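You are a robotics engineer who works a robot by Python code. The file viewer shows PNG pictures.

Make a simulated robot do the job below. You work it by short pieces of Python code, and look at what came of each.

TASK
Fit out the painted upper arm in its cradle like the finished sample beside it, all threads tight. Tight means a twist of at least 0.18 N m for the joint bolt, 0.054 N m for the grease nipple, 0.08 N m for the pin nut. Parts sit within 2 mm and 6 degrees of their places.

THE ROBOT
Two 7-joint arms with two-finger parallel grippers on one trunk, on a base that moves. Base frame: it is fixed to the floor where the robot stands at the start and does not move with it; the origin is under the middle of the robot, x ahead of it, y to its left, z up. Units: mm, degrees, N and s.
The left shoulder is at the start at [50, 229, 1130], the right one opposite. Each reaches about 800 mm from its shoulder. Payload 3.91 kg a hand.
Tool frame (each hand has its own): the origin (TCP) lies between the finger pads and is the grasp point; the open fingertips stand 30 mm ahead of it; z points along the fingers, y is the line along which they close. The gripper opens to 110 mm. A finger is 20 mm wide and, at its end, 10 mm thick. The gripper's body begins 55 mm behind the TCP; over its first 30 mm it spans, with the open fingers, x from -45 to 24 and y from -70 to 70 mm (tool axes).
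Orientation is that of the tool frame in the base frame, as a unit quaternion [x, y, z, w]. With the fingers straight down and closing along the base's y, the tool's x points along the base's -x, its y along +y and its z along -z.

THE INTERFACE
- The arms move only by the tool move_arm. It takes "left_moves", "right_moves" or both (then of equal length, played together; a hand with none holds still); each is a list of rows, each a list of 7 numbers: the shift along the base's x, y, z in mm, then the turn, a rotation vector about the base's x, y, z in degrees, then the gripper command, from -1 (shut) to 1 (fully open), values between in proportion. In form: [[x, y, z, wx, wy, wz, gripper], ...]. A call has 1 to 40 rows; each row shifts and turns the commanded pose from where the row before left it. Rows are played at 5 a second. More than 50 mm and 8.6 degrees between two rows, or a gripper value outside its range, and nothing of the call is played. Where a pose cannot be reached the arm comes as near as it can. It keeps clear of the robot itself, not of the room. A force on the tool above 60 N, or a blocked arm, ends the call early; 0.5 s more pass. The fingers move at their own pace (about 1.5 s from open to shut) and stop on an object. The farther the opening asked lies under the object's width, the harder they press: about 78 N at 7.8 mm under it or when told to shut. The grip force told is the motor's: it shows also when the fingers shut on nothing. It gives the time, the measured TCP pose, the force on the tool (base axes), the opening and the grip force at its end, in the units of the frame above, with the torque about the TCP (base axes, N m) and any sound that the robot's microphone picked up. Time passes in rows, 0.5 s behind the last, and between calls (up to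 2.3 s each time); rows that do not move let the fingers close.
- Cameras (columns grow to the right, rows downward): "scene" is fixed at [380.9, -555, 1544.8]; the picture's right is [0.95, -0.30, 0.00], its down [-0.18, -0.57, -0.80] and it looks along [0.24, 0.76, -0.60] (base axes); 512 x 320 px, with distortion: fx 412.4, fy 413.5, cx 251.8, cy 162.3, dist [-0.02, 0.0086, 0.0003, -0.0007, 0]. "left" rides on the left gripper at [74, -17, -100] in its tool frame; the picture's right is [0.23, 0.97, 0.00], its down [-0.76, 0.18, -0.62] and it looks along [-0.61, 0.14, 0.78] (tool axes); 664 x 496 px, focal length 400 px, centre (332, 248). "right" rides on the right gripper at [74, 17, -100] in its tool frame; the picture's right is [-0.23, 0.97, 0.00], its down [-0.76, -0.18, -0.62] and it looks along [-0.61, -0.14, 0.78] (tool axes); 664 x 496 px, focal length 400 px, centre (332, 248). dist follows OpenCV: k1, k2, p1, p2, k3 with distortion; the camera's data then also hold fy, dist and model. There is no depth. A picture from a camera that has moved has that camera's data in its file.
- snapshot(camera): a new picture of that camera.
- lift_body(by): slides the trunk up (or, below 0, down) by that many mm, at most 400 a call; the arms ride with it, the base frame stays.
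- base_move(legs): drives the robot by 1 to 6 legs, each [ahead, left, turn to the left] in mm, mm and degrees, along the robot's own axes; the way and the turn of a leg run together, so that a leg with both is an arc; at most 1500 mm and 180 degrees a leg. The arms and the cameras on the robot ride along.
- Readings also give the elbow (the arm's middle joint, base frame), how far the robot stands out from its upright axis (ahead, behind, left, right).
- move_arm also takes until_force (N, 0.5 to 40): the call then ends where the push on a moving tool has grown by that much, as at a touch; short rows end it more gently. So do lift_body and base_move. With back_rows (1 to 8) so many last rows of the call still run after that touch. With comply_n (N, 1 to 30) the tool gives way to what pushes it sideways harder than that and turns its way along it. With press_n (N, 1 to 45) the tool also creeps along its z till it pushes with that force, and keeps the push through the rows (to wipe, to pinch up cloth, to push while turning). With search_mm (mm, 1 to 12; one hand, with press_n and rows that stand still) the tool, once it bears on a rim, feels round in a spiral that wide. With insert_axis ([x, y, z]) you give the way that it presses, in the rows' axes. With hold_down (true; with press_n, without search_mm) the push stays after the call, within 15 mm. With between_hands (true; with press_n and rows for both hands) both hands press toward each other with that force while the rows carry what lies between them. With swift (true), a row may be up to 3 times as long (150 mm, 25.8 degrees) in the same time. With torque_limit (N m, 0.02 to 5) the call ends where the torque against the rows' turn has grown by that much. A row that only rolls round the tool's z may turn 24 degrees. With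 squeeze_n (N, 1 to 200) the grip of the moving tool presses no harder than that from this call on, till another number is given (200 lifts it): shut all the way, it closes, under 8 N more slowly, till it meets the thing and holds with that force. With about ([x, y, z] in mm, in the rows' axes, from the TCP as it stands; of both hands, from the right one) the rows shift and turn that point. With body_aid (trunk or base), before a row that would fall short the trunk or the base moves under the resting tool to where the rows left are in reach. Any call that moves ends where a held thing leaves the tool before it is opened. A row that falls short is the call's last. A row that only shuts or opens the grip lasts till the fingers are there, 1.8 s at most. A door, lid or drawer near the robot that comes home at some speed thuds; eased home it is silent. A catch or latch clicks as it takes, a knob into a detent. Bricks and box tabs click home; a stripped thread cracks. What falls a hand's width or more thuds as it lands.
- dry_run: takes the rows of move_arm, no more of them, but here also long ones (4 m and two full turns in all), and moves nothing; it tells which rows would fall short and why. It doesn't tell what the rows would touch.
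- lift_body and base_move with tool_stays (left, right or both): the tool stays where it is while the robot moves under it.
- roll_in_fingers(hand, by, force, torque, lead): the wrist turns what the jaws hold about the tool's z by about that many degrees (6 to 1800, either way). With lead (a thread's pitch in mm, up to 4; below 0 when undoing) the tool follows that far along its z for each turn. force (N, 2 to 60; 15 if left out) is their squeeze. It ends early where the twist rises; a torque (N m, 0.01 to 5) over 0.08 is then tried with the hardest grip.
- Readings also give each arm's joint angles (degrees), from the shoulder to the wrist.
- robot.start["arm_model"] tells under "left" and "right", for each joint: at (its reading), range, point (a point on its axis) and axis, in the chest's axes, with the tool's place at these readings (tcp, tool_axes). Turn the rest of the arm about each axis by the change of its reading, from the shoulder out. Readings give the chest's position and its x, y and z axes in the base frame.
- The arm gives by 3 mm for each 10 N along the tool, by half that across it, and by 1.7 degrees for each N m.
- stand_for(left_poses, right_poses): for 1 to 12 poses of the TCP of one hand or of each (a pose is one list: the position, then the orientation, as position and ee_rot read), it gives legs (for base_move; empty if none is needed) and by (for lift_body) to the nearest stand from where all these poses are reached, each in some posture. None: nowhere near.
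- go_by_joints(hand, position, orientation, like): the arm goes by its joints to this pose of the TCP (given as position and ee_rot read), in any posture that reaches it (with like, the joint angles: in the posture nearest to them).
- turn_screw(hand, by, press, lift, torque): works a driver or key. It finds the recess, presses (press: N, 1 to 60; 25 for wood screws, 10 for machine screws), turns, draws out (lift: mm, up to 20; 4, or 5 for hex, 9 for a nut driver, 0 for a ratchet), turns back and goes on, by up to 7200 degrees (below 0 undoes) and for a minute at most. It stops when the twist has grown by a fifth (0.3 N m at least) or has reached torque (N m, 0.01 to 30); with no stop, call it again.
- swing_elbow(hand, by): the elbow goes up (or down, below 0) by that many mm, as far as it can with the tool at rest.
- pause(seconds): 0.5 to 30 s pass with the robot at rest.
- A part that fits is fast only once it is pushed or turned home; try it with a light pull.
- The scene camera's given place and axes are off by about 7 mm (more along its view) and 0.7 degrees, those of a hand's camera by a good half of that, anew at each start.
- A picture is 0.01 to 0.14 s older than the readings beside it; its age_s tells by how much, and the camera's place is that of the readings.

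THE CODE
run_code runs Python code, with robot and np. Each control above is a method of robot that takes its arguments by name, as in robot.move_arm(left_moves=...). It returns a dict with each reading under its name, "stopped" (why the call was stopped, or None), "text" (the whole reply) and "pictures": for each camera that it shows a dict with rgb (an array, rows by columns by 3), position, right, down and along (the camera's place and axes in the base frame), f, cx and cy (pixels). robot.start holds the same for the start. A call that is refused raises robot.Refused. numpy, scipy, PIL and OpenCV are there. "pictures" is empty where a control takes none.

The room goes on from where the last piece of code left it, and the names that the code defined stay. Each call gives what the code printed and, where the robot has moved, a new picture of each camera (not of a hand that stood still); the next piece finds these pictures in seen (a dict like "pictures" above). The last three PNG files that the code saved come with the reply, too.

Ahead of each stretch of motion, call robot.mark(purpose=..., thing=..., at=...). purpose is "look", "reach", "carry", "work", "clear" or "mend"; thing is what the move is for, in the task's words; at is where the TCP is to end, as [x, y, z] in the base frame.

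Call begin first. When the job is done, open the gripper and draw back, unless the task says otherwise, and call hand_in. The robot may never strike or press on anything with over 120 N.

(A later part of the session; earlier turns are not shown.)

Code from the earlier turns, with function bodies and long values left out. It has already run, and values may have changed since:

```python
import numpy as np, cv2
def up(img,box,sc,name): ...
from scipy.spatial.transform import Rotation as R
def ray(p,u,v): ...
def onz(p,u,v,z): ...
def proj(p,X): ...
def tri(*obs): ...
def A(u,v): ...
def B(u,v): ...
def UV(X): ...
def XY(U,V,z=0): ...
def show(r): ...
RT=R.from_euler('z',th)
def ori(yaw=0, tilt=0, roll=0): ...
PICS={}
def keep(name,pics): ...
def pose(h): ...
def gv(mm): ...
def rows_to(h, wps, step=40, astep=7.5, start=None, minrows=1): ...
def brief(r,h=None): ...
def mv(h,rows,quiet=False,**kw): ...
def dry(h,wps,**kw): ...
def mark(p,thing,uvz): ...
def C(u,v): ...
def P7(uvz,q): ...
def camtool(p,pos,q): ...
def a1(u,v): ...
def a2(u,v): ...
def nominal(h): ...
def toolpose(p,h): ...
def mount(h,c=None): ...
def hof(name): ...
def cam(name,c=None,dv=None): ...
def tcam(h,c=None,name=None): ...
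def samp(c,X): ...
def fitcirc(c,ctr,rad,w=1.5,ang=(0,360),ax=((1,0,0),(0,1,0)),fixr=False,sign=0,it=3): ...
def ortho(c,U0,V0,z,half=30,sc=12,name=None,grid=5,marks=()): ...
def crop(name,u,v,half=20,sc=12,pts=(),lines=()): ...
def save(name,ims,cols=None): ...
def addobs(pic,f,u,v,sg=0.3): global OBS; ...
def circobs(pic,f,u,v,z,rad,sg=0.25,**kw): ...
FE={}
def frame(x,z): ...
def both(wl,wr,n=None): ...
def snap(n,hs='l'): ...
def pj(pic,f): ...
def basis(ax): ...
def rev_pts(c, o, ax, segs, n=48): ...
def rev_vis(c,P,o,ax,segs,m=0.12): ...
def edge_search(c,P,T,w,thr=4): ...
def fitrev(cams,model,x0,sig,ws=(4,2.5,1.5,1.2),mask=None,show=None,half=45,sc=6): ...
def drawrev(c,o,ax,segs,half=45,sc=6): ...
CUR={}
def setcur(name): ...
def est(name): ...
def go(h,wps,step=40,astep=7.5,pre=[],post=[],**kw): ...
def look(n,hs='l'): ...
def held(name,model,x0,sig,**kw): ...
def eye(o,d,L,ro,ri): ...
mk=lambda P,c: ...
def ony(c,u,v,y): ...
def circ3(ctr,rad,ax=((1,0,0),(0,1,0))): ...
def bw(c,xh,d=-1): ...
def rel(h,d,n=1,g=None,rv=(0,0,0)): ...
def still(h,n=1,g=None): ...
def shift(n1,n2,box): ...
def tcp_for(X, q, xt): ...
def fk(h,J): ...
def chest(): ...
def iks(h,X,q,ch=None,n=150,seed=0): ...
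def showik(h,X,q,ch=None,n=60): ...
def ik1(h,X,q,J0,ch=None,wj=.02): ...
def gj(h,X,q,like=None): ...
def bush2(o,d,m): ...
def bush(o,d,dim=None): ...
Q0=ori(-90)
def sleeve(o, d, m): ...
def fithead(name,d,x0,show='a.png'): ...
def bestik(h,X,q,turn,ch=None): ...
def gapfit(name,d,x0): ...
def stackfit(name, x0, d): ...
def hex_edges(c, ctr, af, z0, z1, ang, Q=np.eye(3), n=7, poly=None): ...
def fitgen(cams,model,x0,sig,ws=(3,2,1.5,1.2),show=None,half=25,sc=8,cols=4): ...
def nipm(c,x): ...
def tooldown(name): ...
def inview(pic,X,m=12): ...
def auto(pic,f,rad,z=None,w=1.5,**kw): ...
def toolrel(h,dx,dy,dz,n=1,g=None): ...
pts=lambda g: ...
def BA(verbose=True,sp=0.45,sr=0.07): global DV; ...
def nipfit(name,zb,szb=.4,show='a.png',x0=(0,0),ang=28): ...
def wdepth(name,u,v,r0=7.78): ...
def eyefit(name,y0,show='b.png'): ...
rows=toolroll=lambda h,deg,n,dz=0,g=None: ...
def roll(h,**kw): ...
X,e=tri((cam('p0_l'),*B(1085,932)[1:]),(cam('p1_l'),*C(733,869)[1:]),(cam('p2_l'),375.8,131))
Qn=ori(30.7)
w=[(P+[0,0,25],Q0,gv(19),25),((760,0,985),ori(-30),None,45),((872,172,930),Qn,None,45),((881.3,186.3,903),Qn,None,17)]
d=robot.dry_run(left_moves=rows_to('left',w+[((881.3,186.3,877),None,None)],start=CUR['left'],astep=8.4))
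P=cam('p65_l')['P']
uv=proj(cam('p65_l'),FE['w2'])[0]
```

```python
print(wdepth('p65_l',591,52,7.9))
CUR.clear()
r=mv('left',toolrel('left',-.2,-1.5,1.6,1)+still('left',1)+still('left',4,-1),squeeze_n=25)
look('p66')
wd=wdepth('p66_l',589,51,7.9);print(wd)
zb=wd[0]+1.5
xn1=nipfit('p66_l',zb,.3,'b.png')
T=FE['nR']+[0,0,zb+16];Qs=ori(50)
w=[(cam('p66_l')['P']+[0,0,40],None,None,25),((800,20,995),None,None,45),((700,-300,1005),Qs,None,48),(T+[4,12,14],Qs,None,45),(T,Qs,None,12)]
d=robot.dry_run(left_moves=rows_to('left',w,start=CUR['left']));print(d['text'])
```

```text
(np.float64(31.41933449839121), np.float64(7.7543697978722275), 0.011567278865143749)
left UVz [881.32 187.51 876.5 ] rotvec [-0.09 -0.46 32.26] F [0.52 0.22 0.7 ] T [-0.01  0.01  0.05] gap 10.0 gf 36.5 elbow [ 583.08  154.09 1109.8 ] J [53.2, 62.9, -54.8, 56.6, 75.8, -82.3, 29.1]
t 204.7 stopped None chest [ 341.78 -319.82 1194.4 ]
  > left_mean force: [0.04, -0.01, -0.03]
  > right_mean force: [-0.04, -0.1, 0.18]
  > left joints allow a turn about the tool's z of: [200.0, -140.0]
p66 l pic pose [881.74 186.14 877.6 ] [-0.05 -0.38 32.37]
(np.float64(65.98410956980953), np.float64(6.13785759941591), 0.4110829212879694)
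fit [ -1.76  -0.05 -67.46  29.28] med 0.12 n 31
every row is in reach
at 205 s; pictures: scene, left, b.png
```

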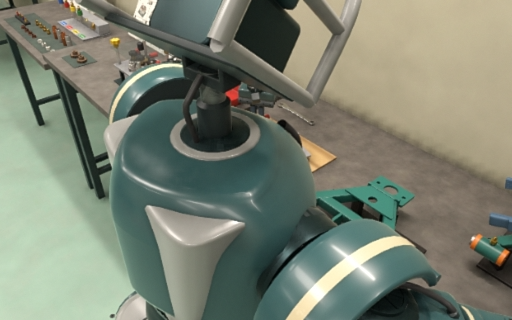

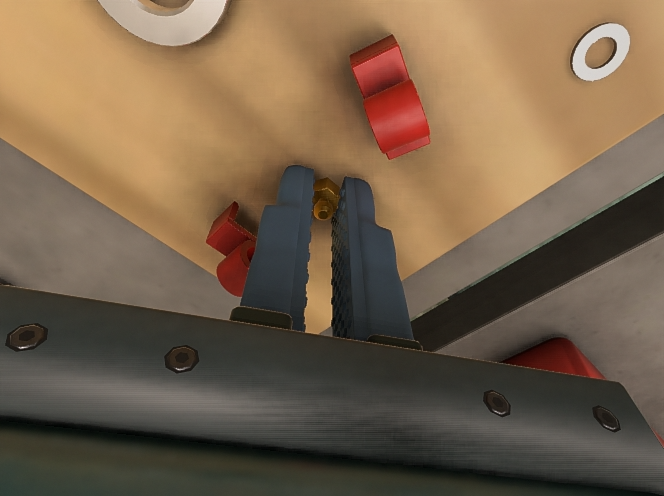

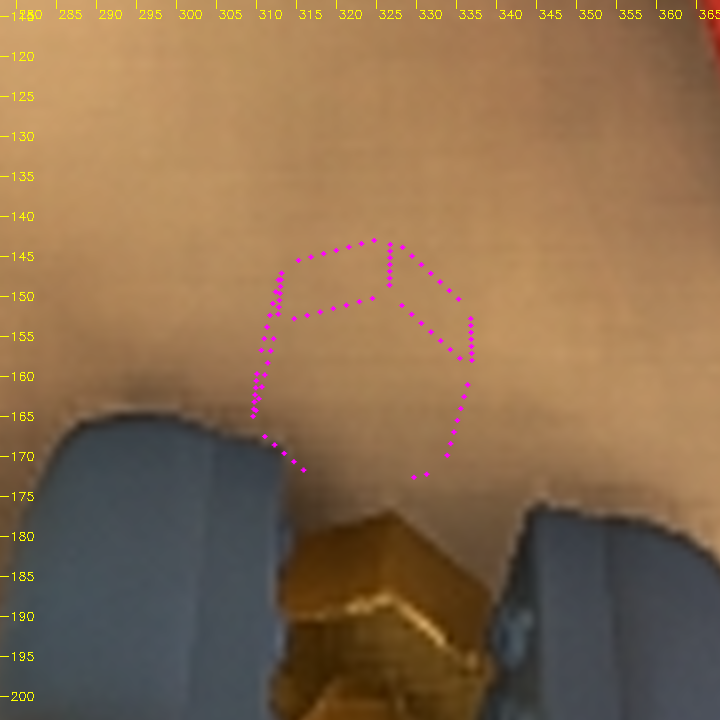

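```python
wd=wdepth('p66_l',600.5,52,7.9);print(wd)
zb=wd[0]+1.5
xn1=nipfit('p66_l',zb,.2,'b.png')
assert 29.5<zb<33
T=FE['nR']+[0,0,zb+16]
w=[(cam('p66_l')['P']+[0,0,40],None,None,25),((800,20,995),None,None,45),((700,-300,1005),Qs,None,48),(T+[4,12,14],Qs,None,45),(T,Qs,None,12)]
mark('carry','grease nipple',FE['nR']+[0,0,zb+4.5])
r=go('left',w)
look('p67')
c=cam('p67_l');uv=proj(c,FE['nR'])[0]
X,rr,e=fitcirc(c,FE['nR'],2.55,w=1.8,fixr=True);X,rr,e=fitcirc(c,X,2.55,w=.5);print(X,rr,e)
N=c['P']+c['Q']@[xn1[0],0,zb];print('nipple',N,'offset',X-N)
save('a.png',crop('p67_l',325,190,45,10,lines=[proj(c,circ3(X,rr))]))
```

```text
(np.float64(29.988519982090736), np.float64(7.839840845387873), 0.005034568694968211)
fit [  0.32  -0.85 -31.53  31.32] med 0.28 n 65
left UVz [ 645.34 -431.25  976.8 ] rotvec [ 0.23 -0.05 49.93] F [ 0.32 -0.02 -0.3 ] T [-0.01 -0.02 -0.02] gap 10.0 gf 36.2 elbow [ 717.62 -144.77 1121.8 ] J [75.2, 2.5, -82.7, 104.9, 77.4, -100.1, 157.4]
t 208.9 stopped None chest [ 341.89 -321.16 1195.7 ]
  > left joints allow a turn about the tool's z of: [330.0, -20.0]
p67 l pic pose [ 646.78 -432.77  976.57] [ 0.23  0.11 49.87]
[ 647.53 -432.31  930.45] 2.4387038303814945 0.06700093376267069
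nipple [ 645.79 -432.15  945.2 ] offset [  1.74  -0.16 -14.74]
at 209 s; pictures: scene, left, b.png, a.png
```

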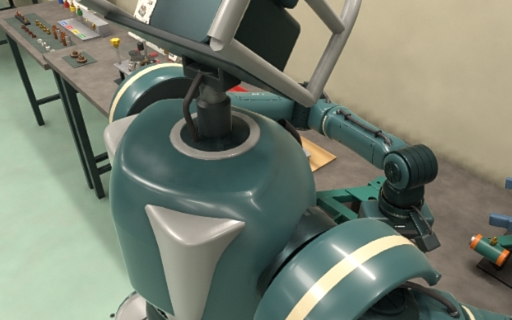

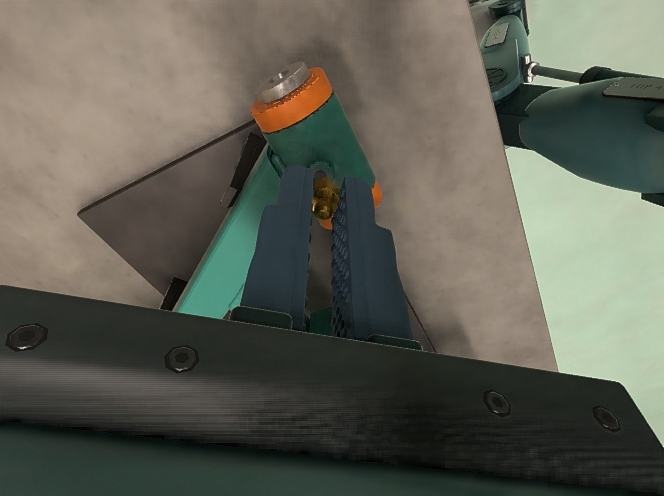

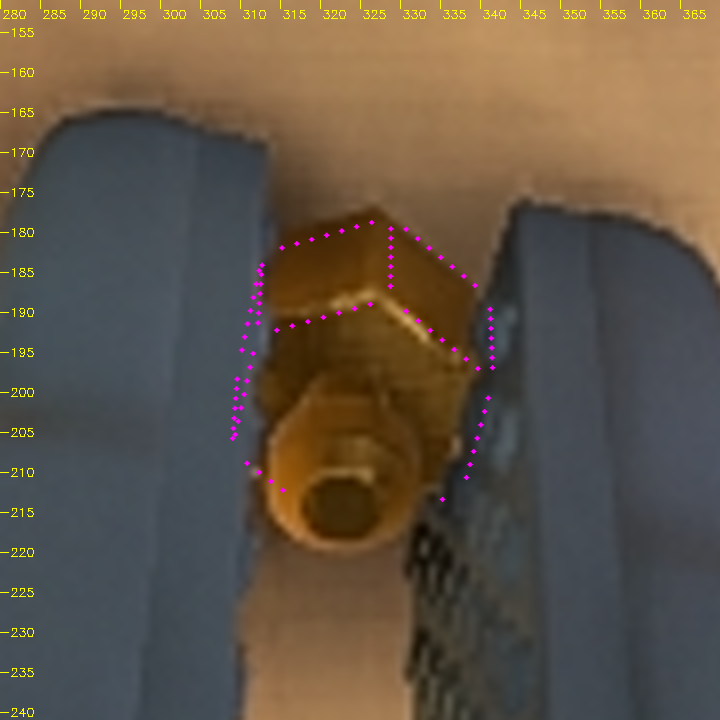

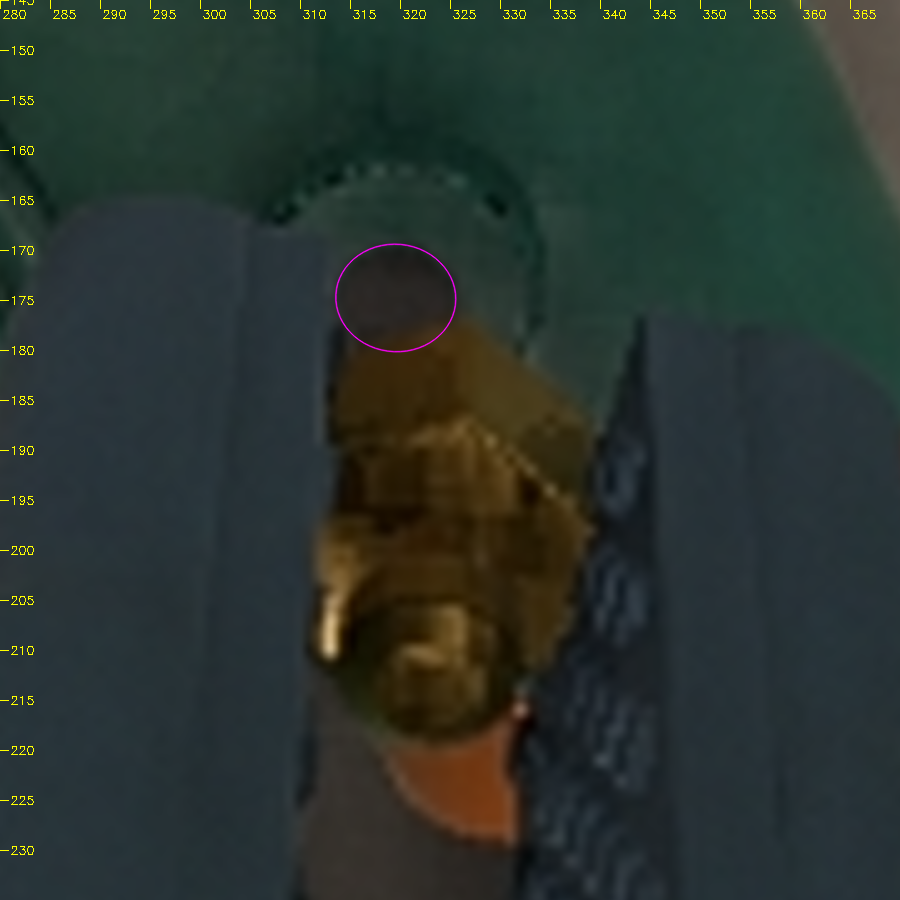

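```python
mark('work','grease nipple',FE['nR']+[0,0,zb])
r=go('left',[(c['P']+[1.8,0.1,-6],Qs,None,6)],post=rel('left',(0,0,-9),9),until_force=3)
look('p68')
c=cam('p68_l');print(c['P'])
save('a.png',crop('p68_l',325,190,40,10,lines=[proj(c,circ3(c['P']+c['Q']@[.65,0,zb+4.5],5.7))]))
```

```text
left UVz [ 649.32 -430.49  965.3 ] rotvec [ 0.    0.   49.93] F [0.26 0.11 0.4 ] T [-0.04 -0.01  0.04] gap 10.0 gf 36.1 elbow [ 715.88 -138.67 1115.5 ] J [75.1, 3.1, -84.3, 104.5, 76.8, -98.3, 156.8]
t 211.5 stopped stopped in row 11 (left hand): the force on the tool changed by as much as was asked; the commanded pose now lies on the row's line, as far along as the tool got chest [ 340.63 -319.46 1193.4 ]
  > left joints allow a turn about the tool's z of: [330.0, -20.0]
  > stopped in row 11 (left hand): the force on the tool changed by as much as was asked; the commanded pose now lies on the row's line, as far along as the tool got
p68 l pic pose [ 650.2  -431.12  965.35] [ 0.04  0.18 50.04]
[ 649.76 -430.8   965.33]
at 212 s; pictures: scene, left, a.png
```

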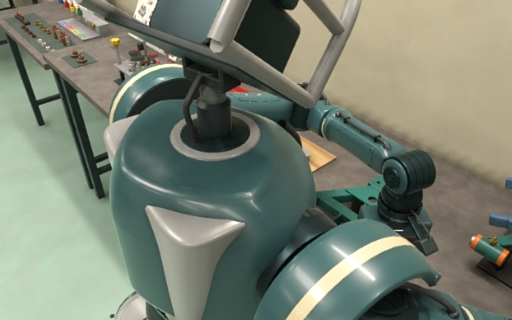

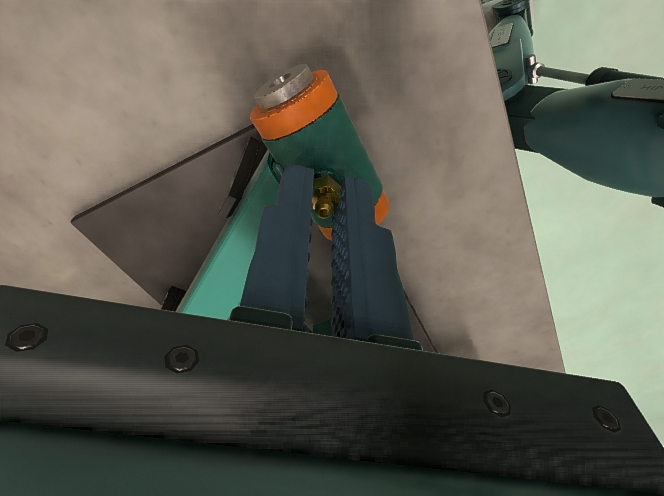

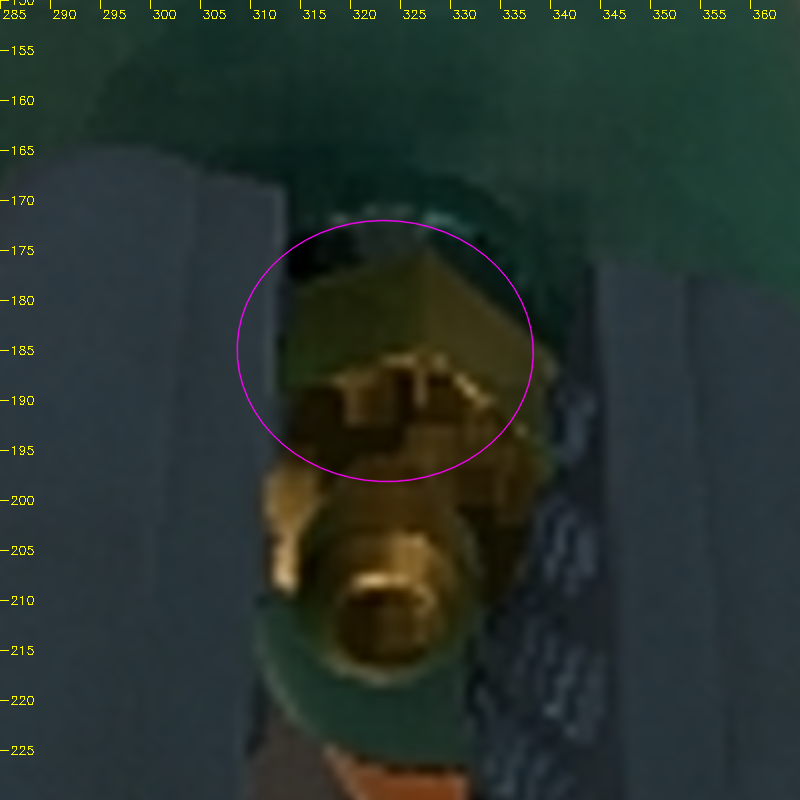

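```python
CUR.clear()
ab=[float(v) for v in pose('left')[1].apply([1.4,0,0])]
r=mv('left',toolroll('left',300,13,1.25+.7)+still('left',2),about=ab,torque_limit=0.09)
look('p69')
save('a.png',crop('p69_l',325,190,40,10))
```

```text
left UVz [ 648.86 -429.76  964.3 ] rotvec [ -0.13   0.03 109.84] F [-1.78  2.01  6.7 ] T [ 0.02  0.05 -0.02] gap 10.0 gf 36.3 elbow [ 728.61 -141.87 1177.2 ] J [86.4, 3.1, -94.9, 104.7, 85.1, -86.1, -141.0]
t 214.6 stopped None chest [ 341.32 -319.1  1197.7 ]
  > left_mean force: [-1.74, 0.95, 6.0]
  > right_mean force: [-0.21, -0.18, -0.27]
  > left joints allow a turn about the tool's z of: [30.0, -320.0]
p69 l pic pose [ 647.77 -430.8   963.7 ] [ -0.11  -0.03 109.89]
at 215 s; pictures: scene, left, a.png
```

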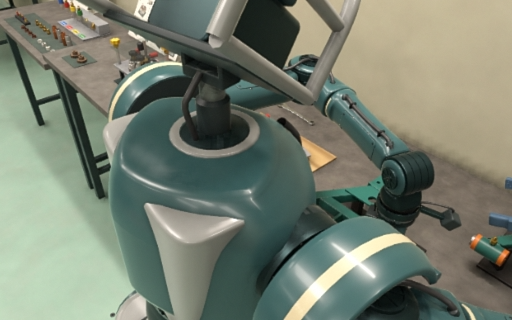

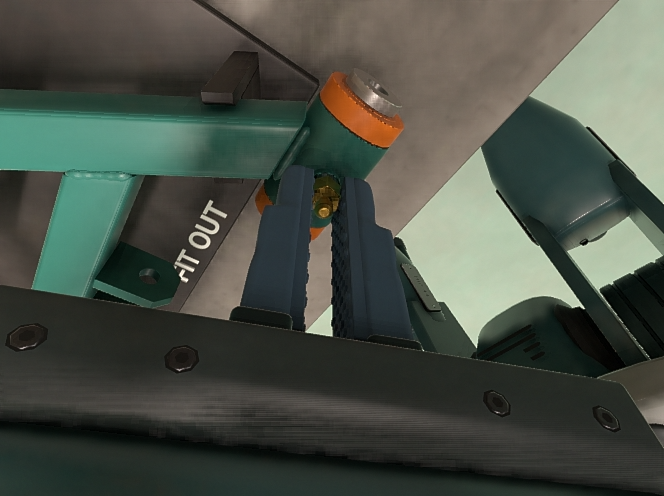

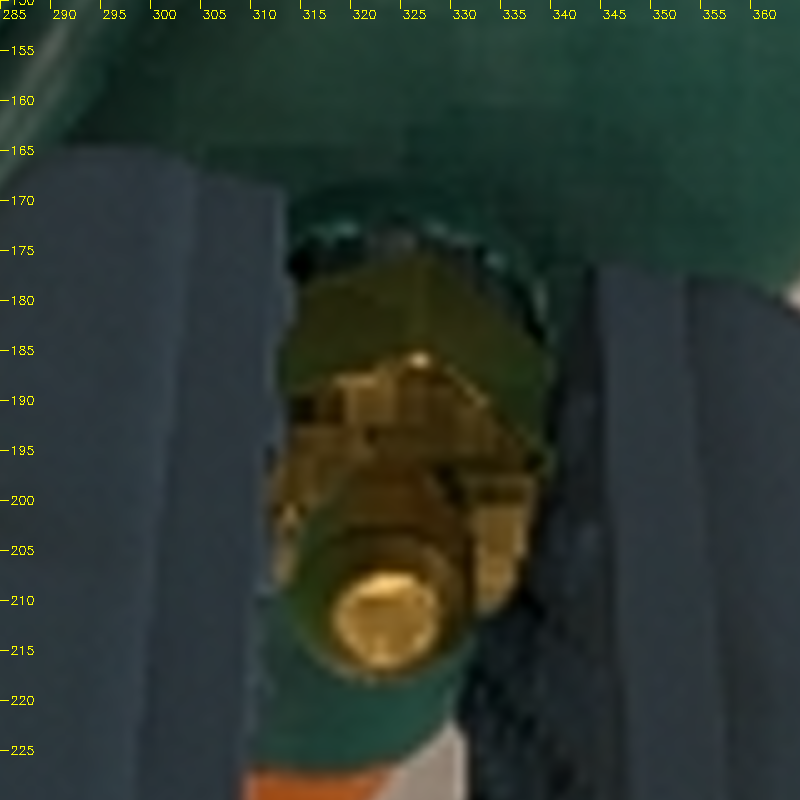

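```python
CUR.clear()
off=(RT.inv()*pose('left')[1]).apply([1.4,0,0]);print(off)
r=mv('left',rel('left',(-.3,.2,2.2),1)+still('left',2,gv(20)),quiet=True)
r=mv('left',rel('left',off,13,gv(20),rv=(0,0,300))+still('left',1))
look('p70')
x=nipfit('p70_l',31.3,.3,'b.png')
```

```text
[ 0.48 -1.32  0.  ]
left UVz [ 647.87 -430.87  964.9 ] rotvec [-0.05  0.37 50.34] F [-1.19  0.26 -0.7 ] T [-0.01  0.02 -0.03] gap 19.9 gf 0.0 elbow [ 717.06 -141.63 1115.5 ] J [74.9, 3.0, -84.3, 104.4, 76.7, -98.0, 157.2]
t 218.5 stopped None chest [ 341.22 -319.6  1195.4 ]
  > left joints allow a turn about the tool's z of: [330.0, -20.0]
p70 l pic pose [ 648.07 -431.72  963.64] [-0.05  0.32 50.27]
fit [  0.3   -0.42 -31.26  29.01] med 0.12 n 85
at 219 s; pictures: scene, left, b.png
```

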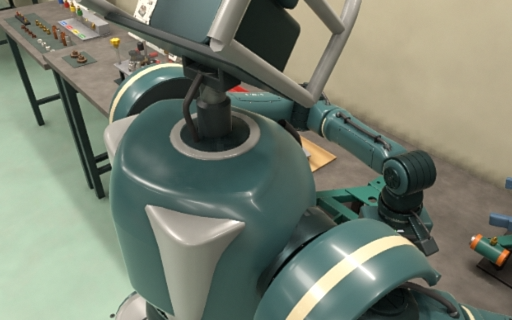

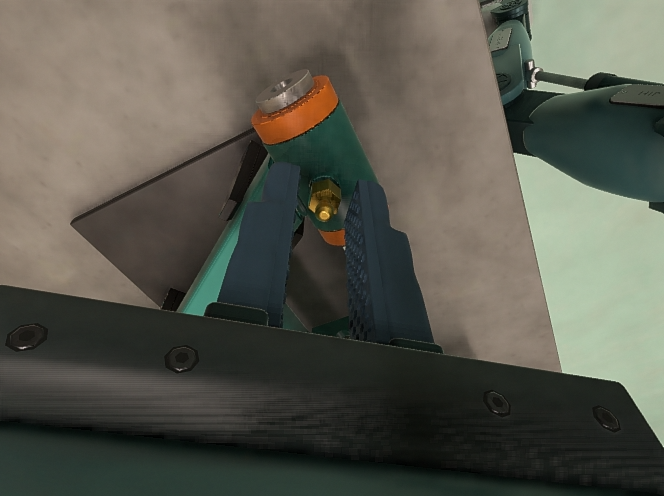

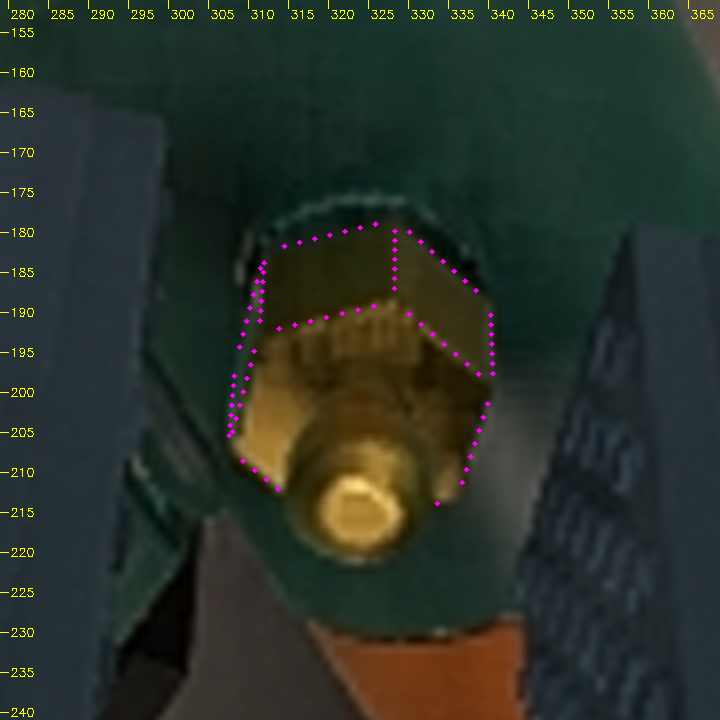

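```python
CUR.clear()
r=mv('left',toolrel('left',.2,.4,0,1)+still('left',5,-1),squeeze_n=12,quiet=True)
r=mv('left',toolroll('left',300,13,.9),torque_limit=0.08)
look('p71');save('b.png',crop('p71_l',325,190,40,10))
r=roll('left',by=720,force=15,torque=0.08,lead=1.0)
look('p72');save('a.png',crop('p72_l',325,190,40,10))
```

```text
left UVz [ 647.14 -431.87  964.5 ] rotvec [ -0.29  -0.08 109.95] F [ 4.03  1.17 -0.4 ] T [-0.   -0.05  0.01] gap 10.7 gf 6.9 elbow [ 726.98 -138.95 1179.2 ] J [87.5, 2.9, -94.9, 104.8, 86.0, -85.8, -140.7]
t 223.4 stopped None chest [ 341.28 -320.27 1192.7 ]
  > left joints allow a turn about the tool's z of: [30.0, -320.0]
p71 l pic pose [ 647.48 -432.5   964.32] [ -0.21  -0.1  110.04]
left UVz [ 648.07 -432.24  961.9 ] rotvec [  -0.98    0.19 -129.66] F [-0.24  0.74 -0.6 ] T [ 0.02 -0.02 -0.01] gap 18.1 gf 0.0 elbow [ 714.34 -143.01 1106.6 ] J [73.2, 2.8, -82.7, 104.4, 75.7, -99.6, -23.1]
t 261.6 stopped the twist at the wrist rose to the torque asked for chest [ 340.83 -320.3  1192.8 ]
  > left_mean force: [0.06, 0.11, -0.21]
  > right_mean force: [-0.09, -0.29, -0.08]
  > fingers rolled: 475.0
  > strokes: 5
  > stopped: the twist at the wrist rose to the torque asked for
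p72 l pic pose [ 647.52 -431.57  962.92] [  -0.95   -0.04 -129.5 ]
at 262 s; pictures: scene, left, b.png, a.png
```

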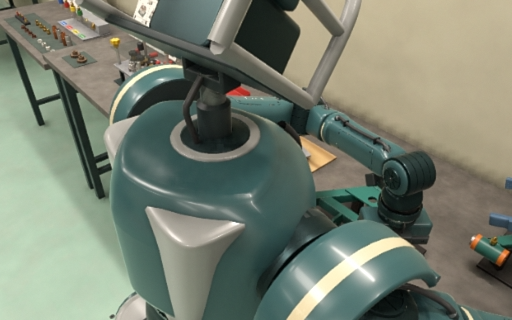

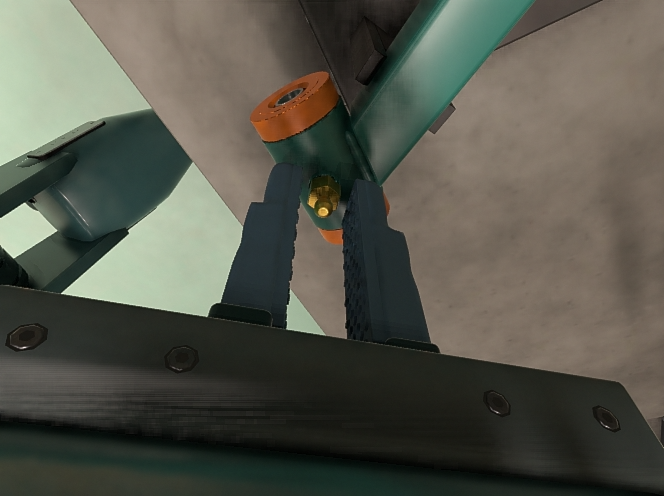

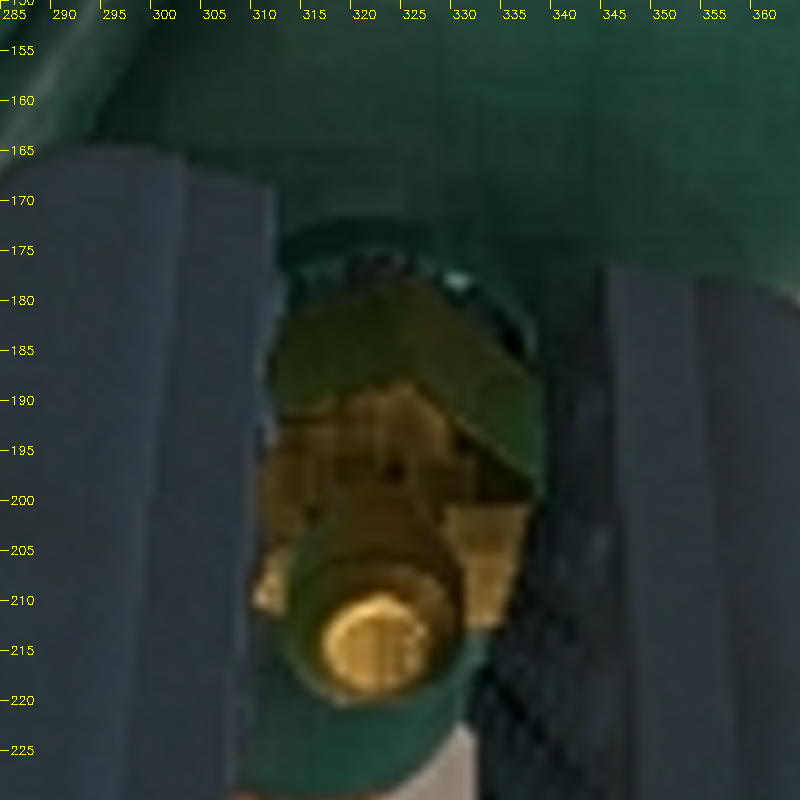

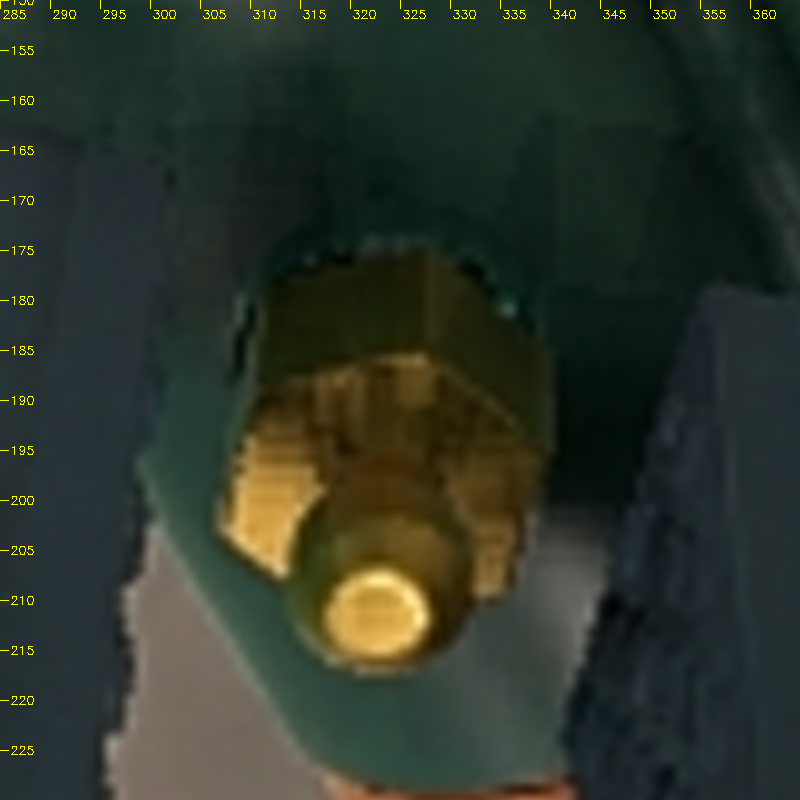

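```python
def flm(c,x):
    L,W=x[2]/2,x[3]/2
    P,T,v=hex_edges(c,x[:2],0,x[4],x[5],x[6],poly=[(-W,-L),(W,-L),(W,L),(-W,L)],n=12)
    v=v&(abs(T[:,2])<.5)&rev_vis(c,P,[x[0],x[1],0],[0,0,1],[(x[5],x[5]+8,13,13,0),(x[5]+8,x[5]+52,6,5,0)])
    return P,T,v
cs=[cam(n) for n in('p2_l','p1_l','p0_l','p3_l','p3_r','p53_l')]
xf=fitgen(cs,flm,[870.6,2.2,93,46,860,864.7,-14.6],[2,2,4,4,3,2,3],ws=(3,2,1.5,1.2),show='a.png',half=60,sc=4,cols=3)
save('b.png',[ortho(cam('p1_r'),860,-306,913,(40,55),7),ortho(cam('p3_r'),860,-306,913,(40,55),7),ortho(cam('p2_r'),1078,-664,918,(40,55),7)],2)
```

```text
fit [870.46   2.18  93.98  44.37 859.93 864.83 -15.32] med 0.17 n 289
at 262 s; pictures: a.png, b.png
```

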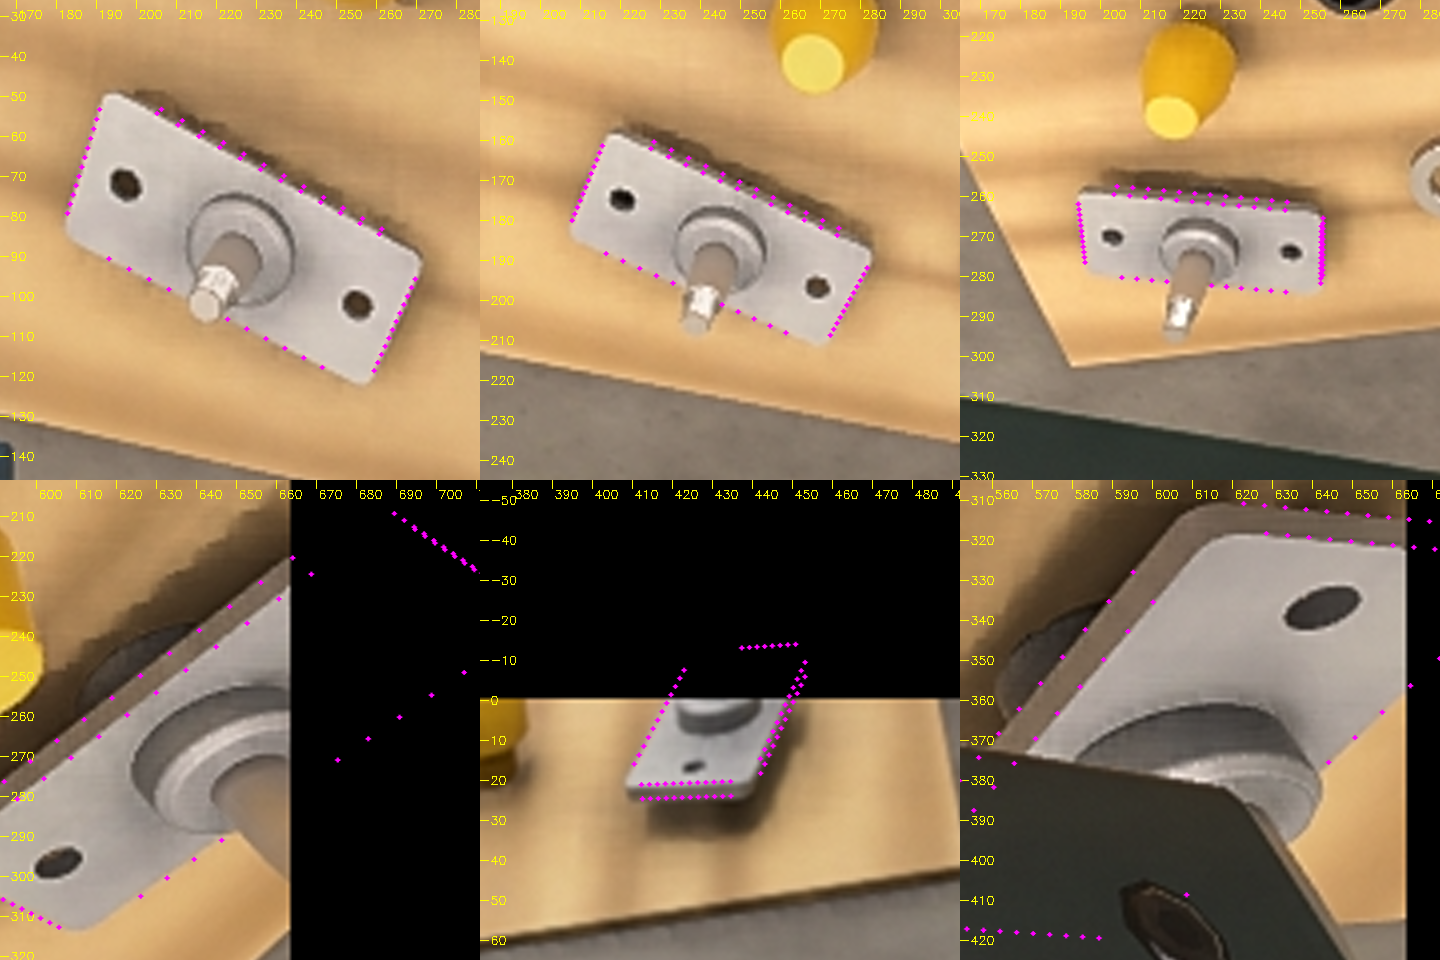

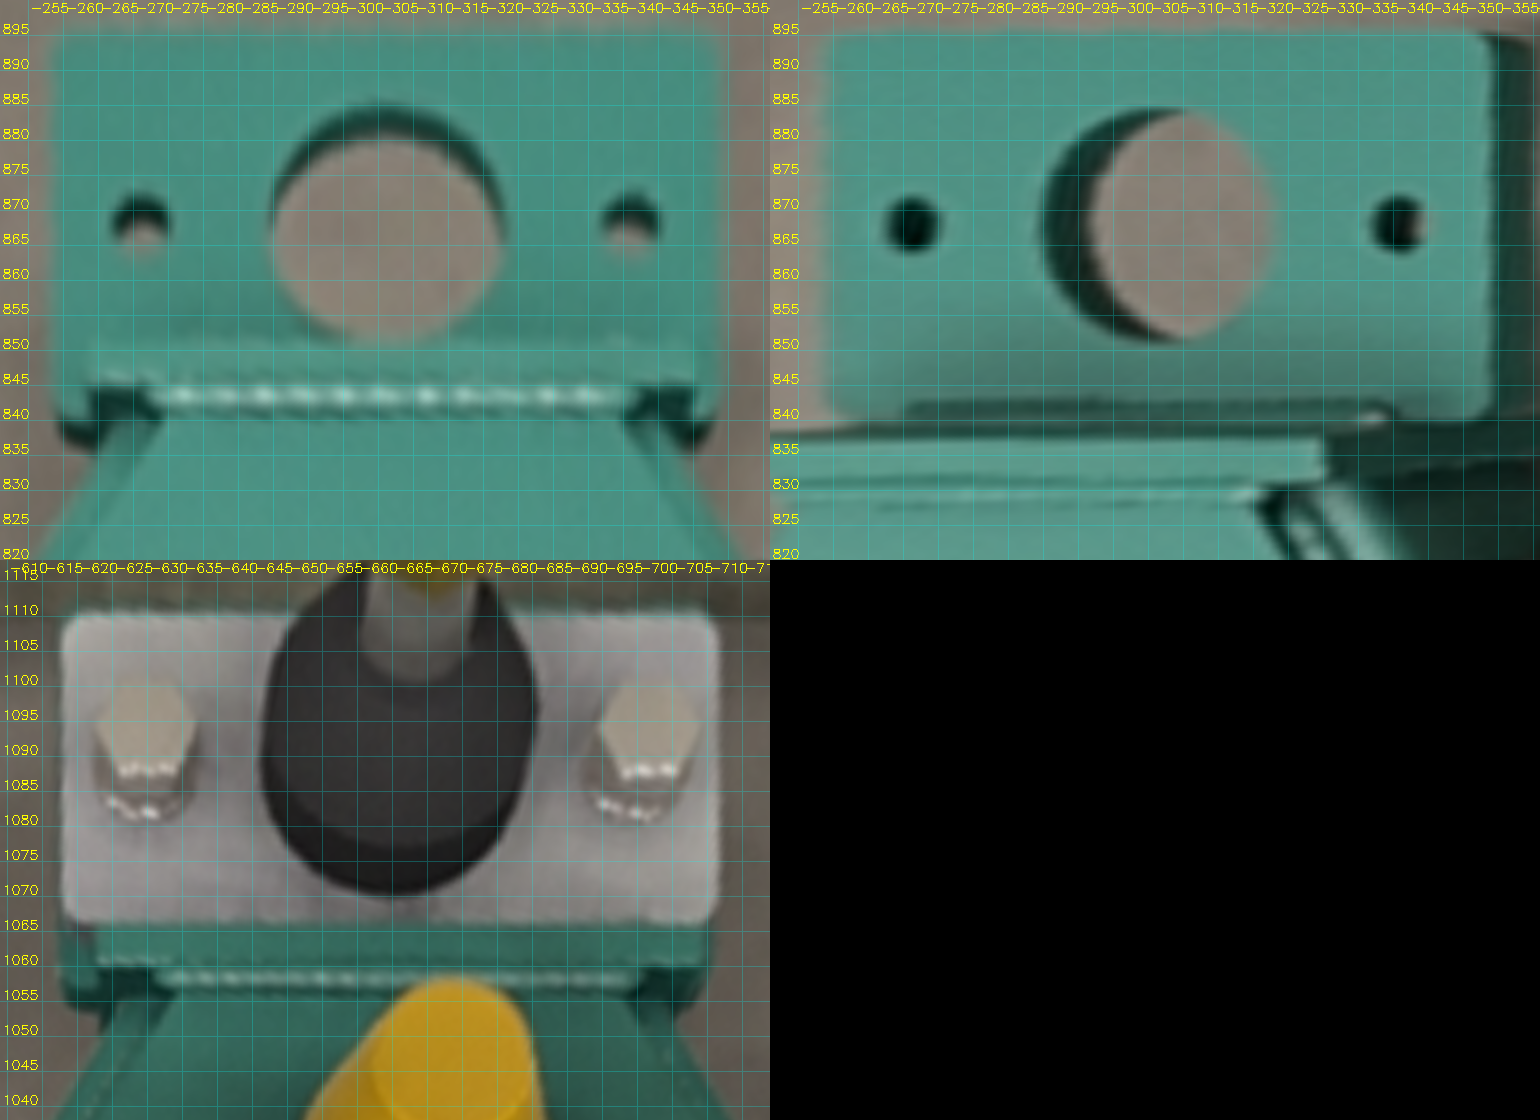

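```python
P=cam('p72_l')['P'];Qj=ori(-15.2)
w=[(P+[0,0,25],ori(-129.6),gv(19),25),((740,-280,1000),ori(-90),gv(60),45),((862,-15,970),Qj,1.0,45),((870.5,2.2,920),Qj,None,20)]
d=robot.dry_run(left_moves=rows_to('left',w,start=CUR['left'],astep=8.4));print(d['text'])
if 'every row' in d['text']:
    mark('reach','ball joint',(870.5,2.2,891.3))
    r=go('left',w,astep=8.4,squeeze_n=60)
    look('p73')
    c=cam('p73_l');print(c['P'])
    for f in('jh1','jh2'): auto('p73_l',f,4.2,w=2.5)
    x=fitgen([c],flm,xf,[2,2,.3,.3,.5,.1,3],ws=(5,3,2,1.5,1.2),show='a.png',half=150,sc=3)
```

```text
every row is in reach
left UVz [869.59   3.93 920.8 ] rotvec [ -0.27  -0.18 -15.23] F [ 0.19 -0.07  0.8 ] T [0.01 0.03 0.  ] gap 109.6 gf 0.2 elbow [ 604.07  143.57 1135.6 ] J [64.8, 61.4, -71.1, 87.0, 78.5, -85.7, 15.9]
t 265.6 stopped None chest [ 340.09 -318.92 1200.9 ]
  > left joints allow a turn about the tool's z of: [190.0, -150.0]
p73 l pic pose [870.08   2.38 920.29] [ -0.17  -0.16 -15.29]
[869.84   3.16 920.55]
p73_l jh1 [860.61 -31.41 864.15] 4.44 0.04
p73_l jh2 [878.18  36.29 865.18] 4.4 0.04
fit [869.39   2.54  93.91  44.16 859.9  864.82 -14.98] med 0.07 n 65
at 266 s; pictures: scene, left, a.png
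```

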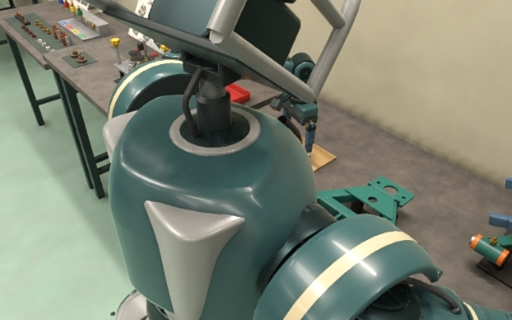

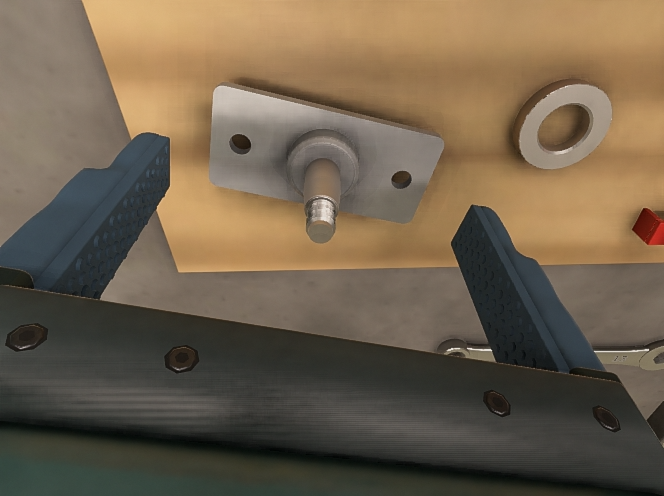

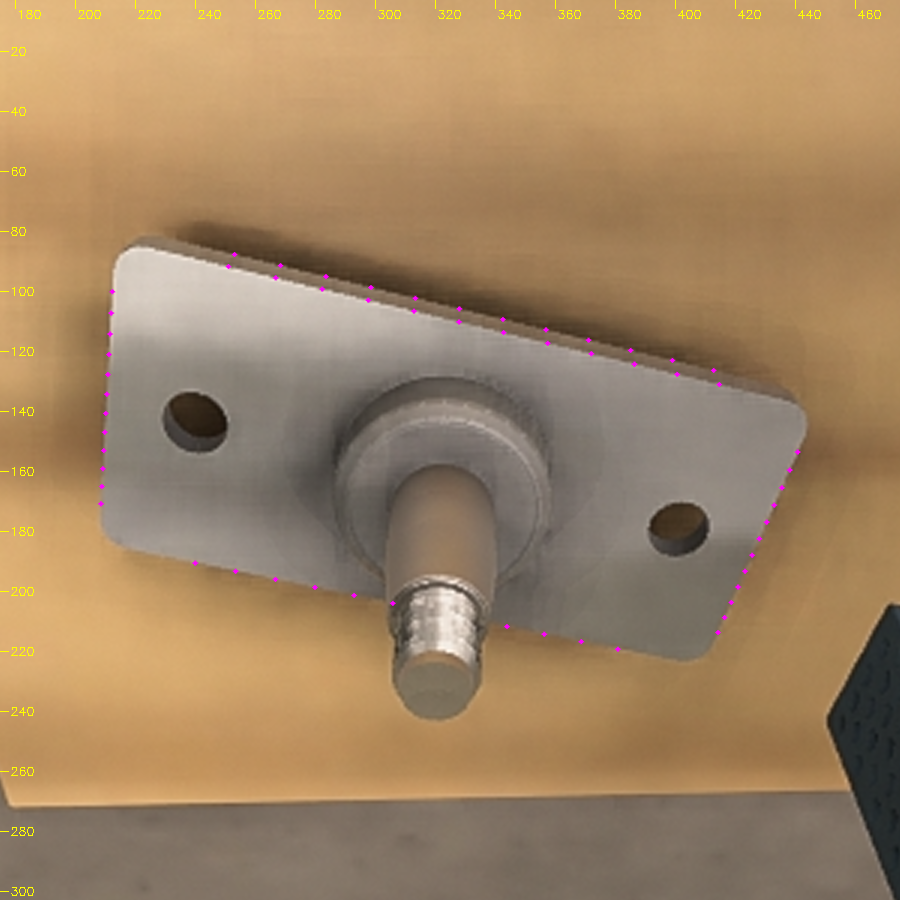

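```python
Qj=ori(-14.9)
r=go('left',[((869.4,2.4,891.2),Qj,gv(104),10)])
look('p74')
def flfit(name,x0,show='a.png'):
    def m(c,x):
        Q=R.from_rotvec([x[4],x[5],0],degrees=True).as_matrix()
        o=np.array(x[:3]);c2=dict(c,position=Q.T@(c['position']-o))
        P,T,v=flm(c2,[0,0,93.95,44.2,-4.9,0,x[3]])
        a=np.linspace(0,2*np.pi,16,endpoint=False);D=np.c_[np.cos(a),np.sin(a),0*a];ca,sa=np.cos(np.radians(x[3])),np.sin(np.radians(x[3]))
        for s_ in(-35,35):
            P=np.vstack([P,4.42*D+[-sa*s_,ca*s_,0]]);T=np.vstack([T,np.cross([0,0,1],D)]);v=np.r_[v,np.ones(16,bool)]
        return P@Q.T+o,T@Q.T,v
    return fitgen([tooldown(name)],m,x0,[2,2,2,3,1,1],ws=(5,3,2,1.5,1.2),show=show,half=150,sc=3)
x=flfit('p74_l',[0,0,-26.5,0,0,0]);print(cam('p74_l')['P'])
```

```text
left UVz [871.37   2.46 890.4 ] rotvec [  0.16   0.2  -14.89] F [-0.18  0.61  0.4 ] T [-0.02 -0.01  0.  ] gap 104.0 gf 0.0 elbow [ 609.08  138.09 1130.  ] J [63.9, 60.0, -74.4, 84.6, 77.9, -81.9, 16.1]
t 266.6 stopped None chest [ 340.22 -318.87 1200.6 ]
  > left joints allow a turn about the tool's z of: [190.0, -150.0]
p74 l pic pose [871.82   1.76 892.  ] [  0.05   0.31 -14.72]
fit [  1.57   0.17 -26.71  -0.19   0.02   0.02] med 0.06 n 95
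[871.59   2.11 891.2 ]
at 267 s; pictures: scene, left, a.png
```

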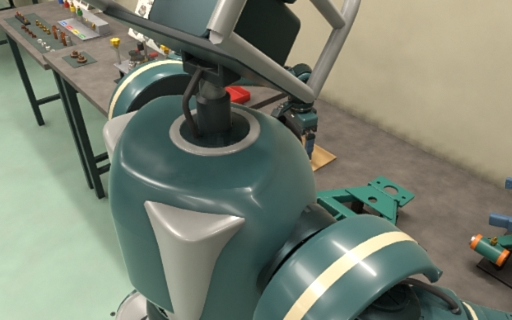

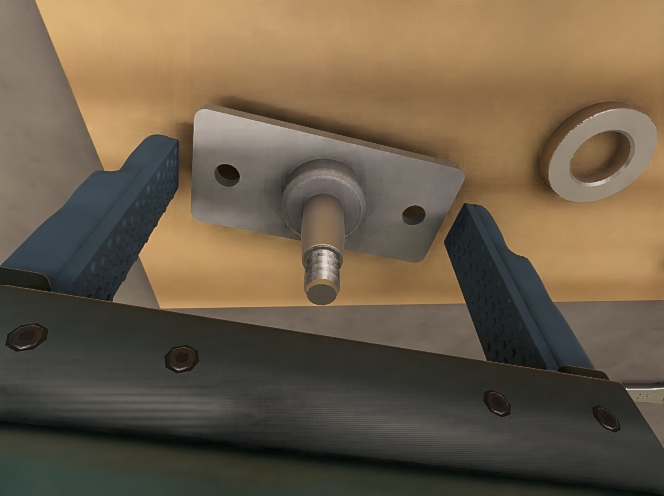

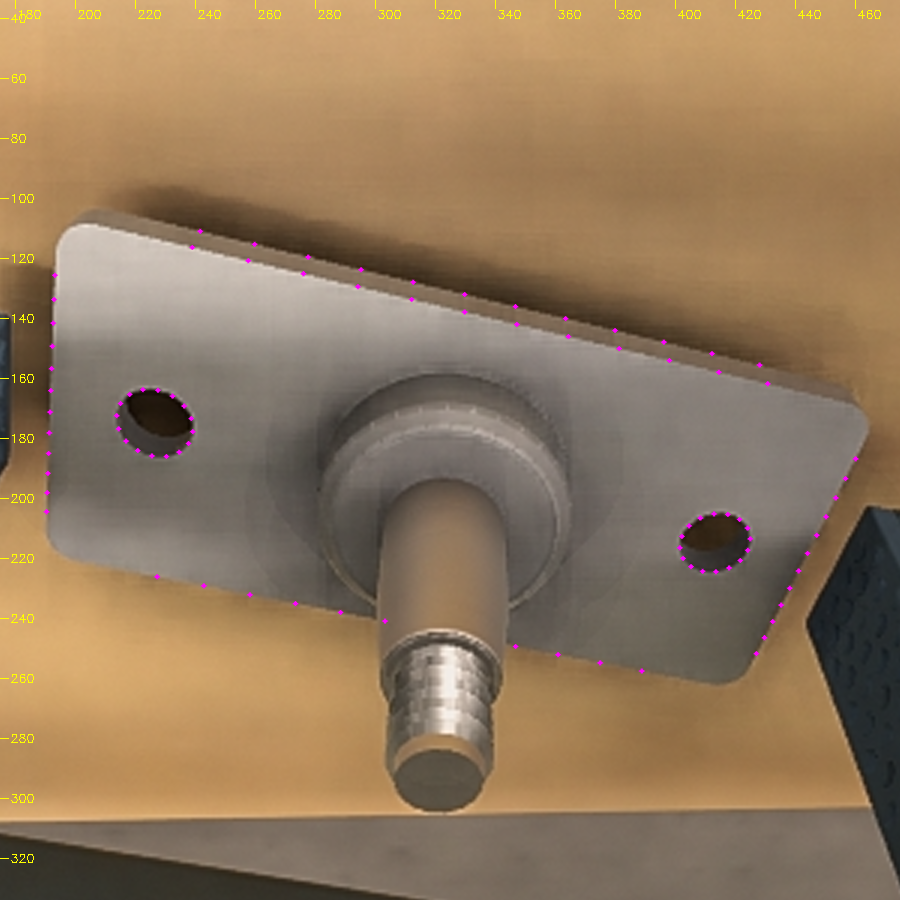

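```python
CUR.clear()
r=mv('left',toolrel('left',.8,0,.4,1)+still('left',4,-1),squeeze_n=60,quiet=True)
look('p75')
xj=flfit('p75_l',[1,0,-26.4,0,0,0],'b.png')
PL=np.array([867.8,-306.2,913.0])
T=PL+[xj[0],0,-xj[2]+4.9+50]
mark('carry','ball joint',T-[0,0,50])
r=go('left',[(cam('p75_l')['P']+[0,0,25],None,None,20),((870,-120,985),ori(-5),None,40),(T+[0,15,3],ori(0),None,40),(T,None,None,15)])
look('p76','lr')
xj=flfit('p76_l',xj,'b.png')
save('a.png',cv2.resize(PICS['p76_l']['rgb'][:300,130:530],None,fx=3,fy=3,interpolation=cv2.INTER_CUBIC))
```

```text
p75 l pic pose [870.82   2.55 892.09] [  0.16   0.25 -14.77]
fit [  0.2   -0.07 -26.81  -0.25   0.13  -0.06] med 0.06 n 95
left UVz [ 867.51 -307.68  993.1 ] rotvec [ 0.22 -0.04 -0.1 ] F [-0.54 -0.54 -3.1 ] T [ 0.03 -0.    0.  ] gap 93.7 gf 54.6 elbow [ 719.89  -48.94 1142.9 ] J [77.4, 20.0, -74.3, 79.7, 76.0, -98.9, 64.0]
t 271.3 stopped None chest [ 339.68 -319.94 1202.5 ]
  > left joints allow a turn about the tool's z of: [230.0, -110.0]
p76 l pic pose [ 867.66 -307.11  994.15] [ 0.27 -0.13 -0.11]
p76 r pic pose [ 841.27 -549.72 1059.82] [ 50.83  62.63 -66.67]
fit [  0.2   -0.06 -26.83  -0.23   0.07  -0.11] med 0.06 n 93
at 271 s; pictures: scene, left, b.png, a.png
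```

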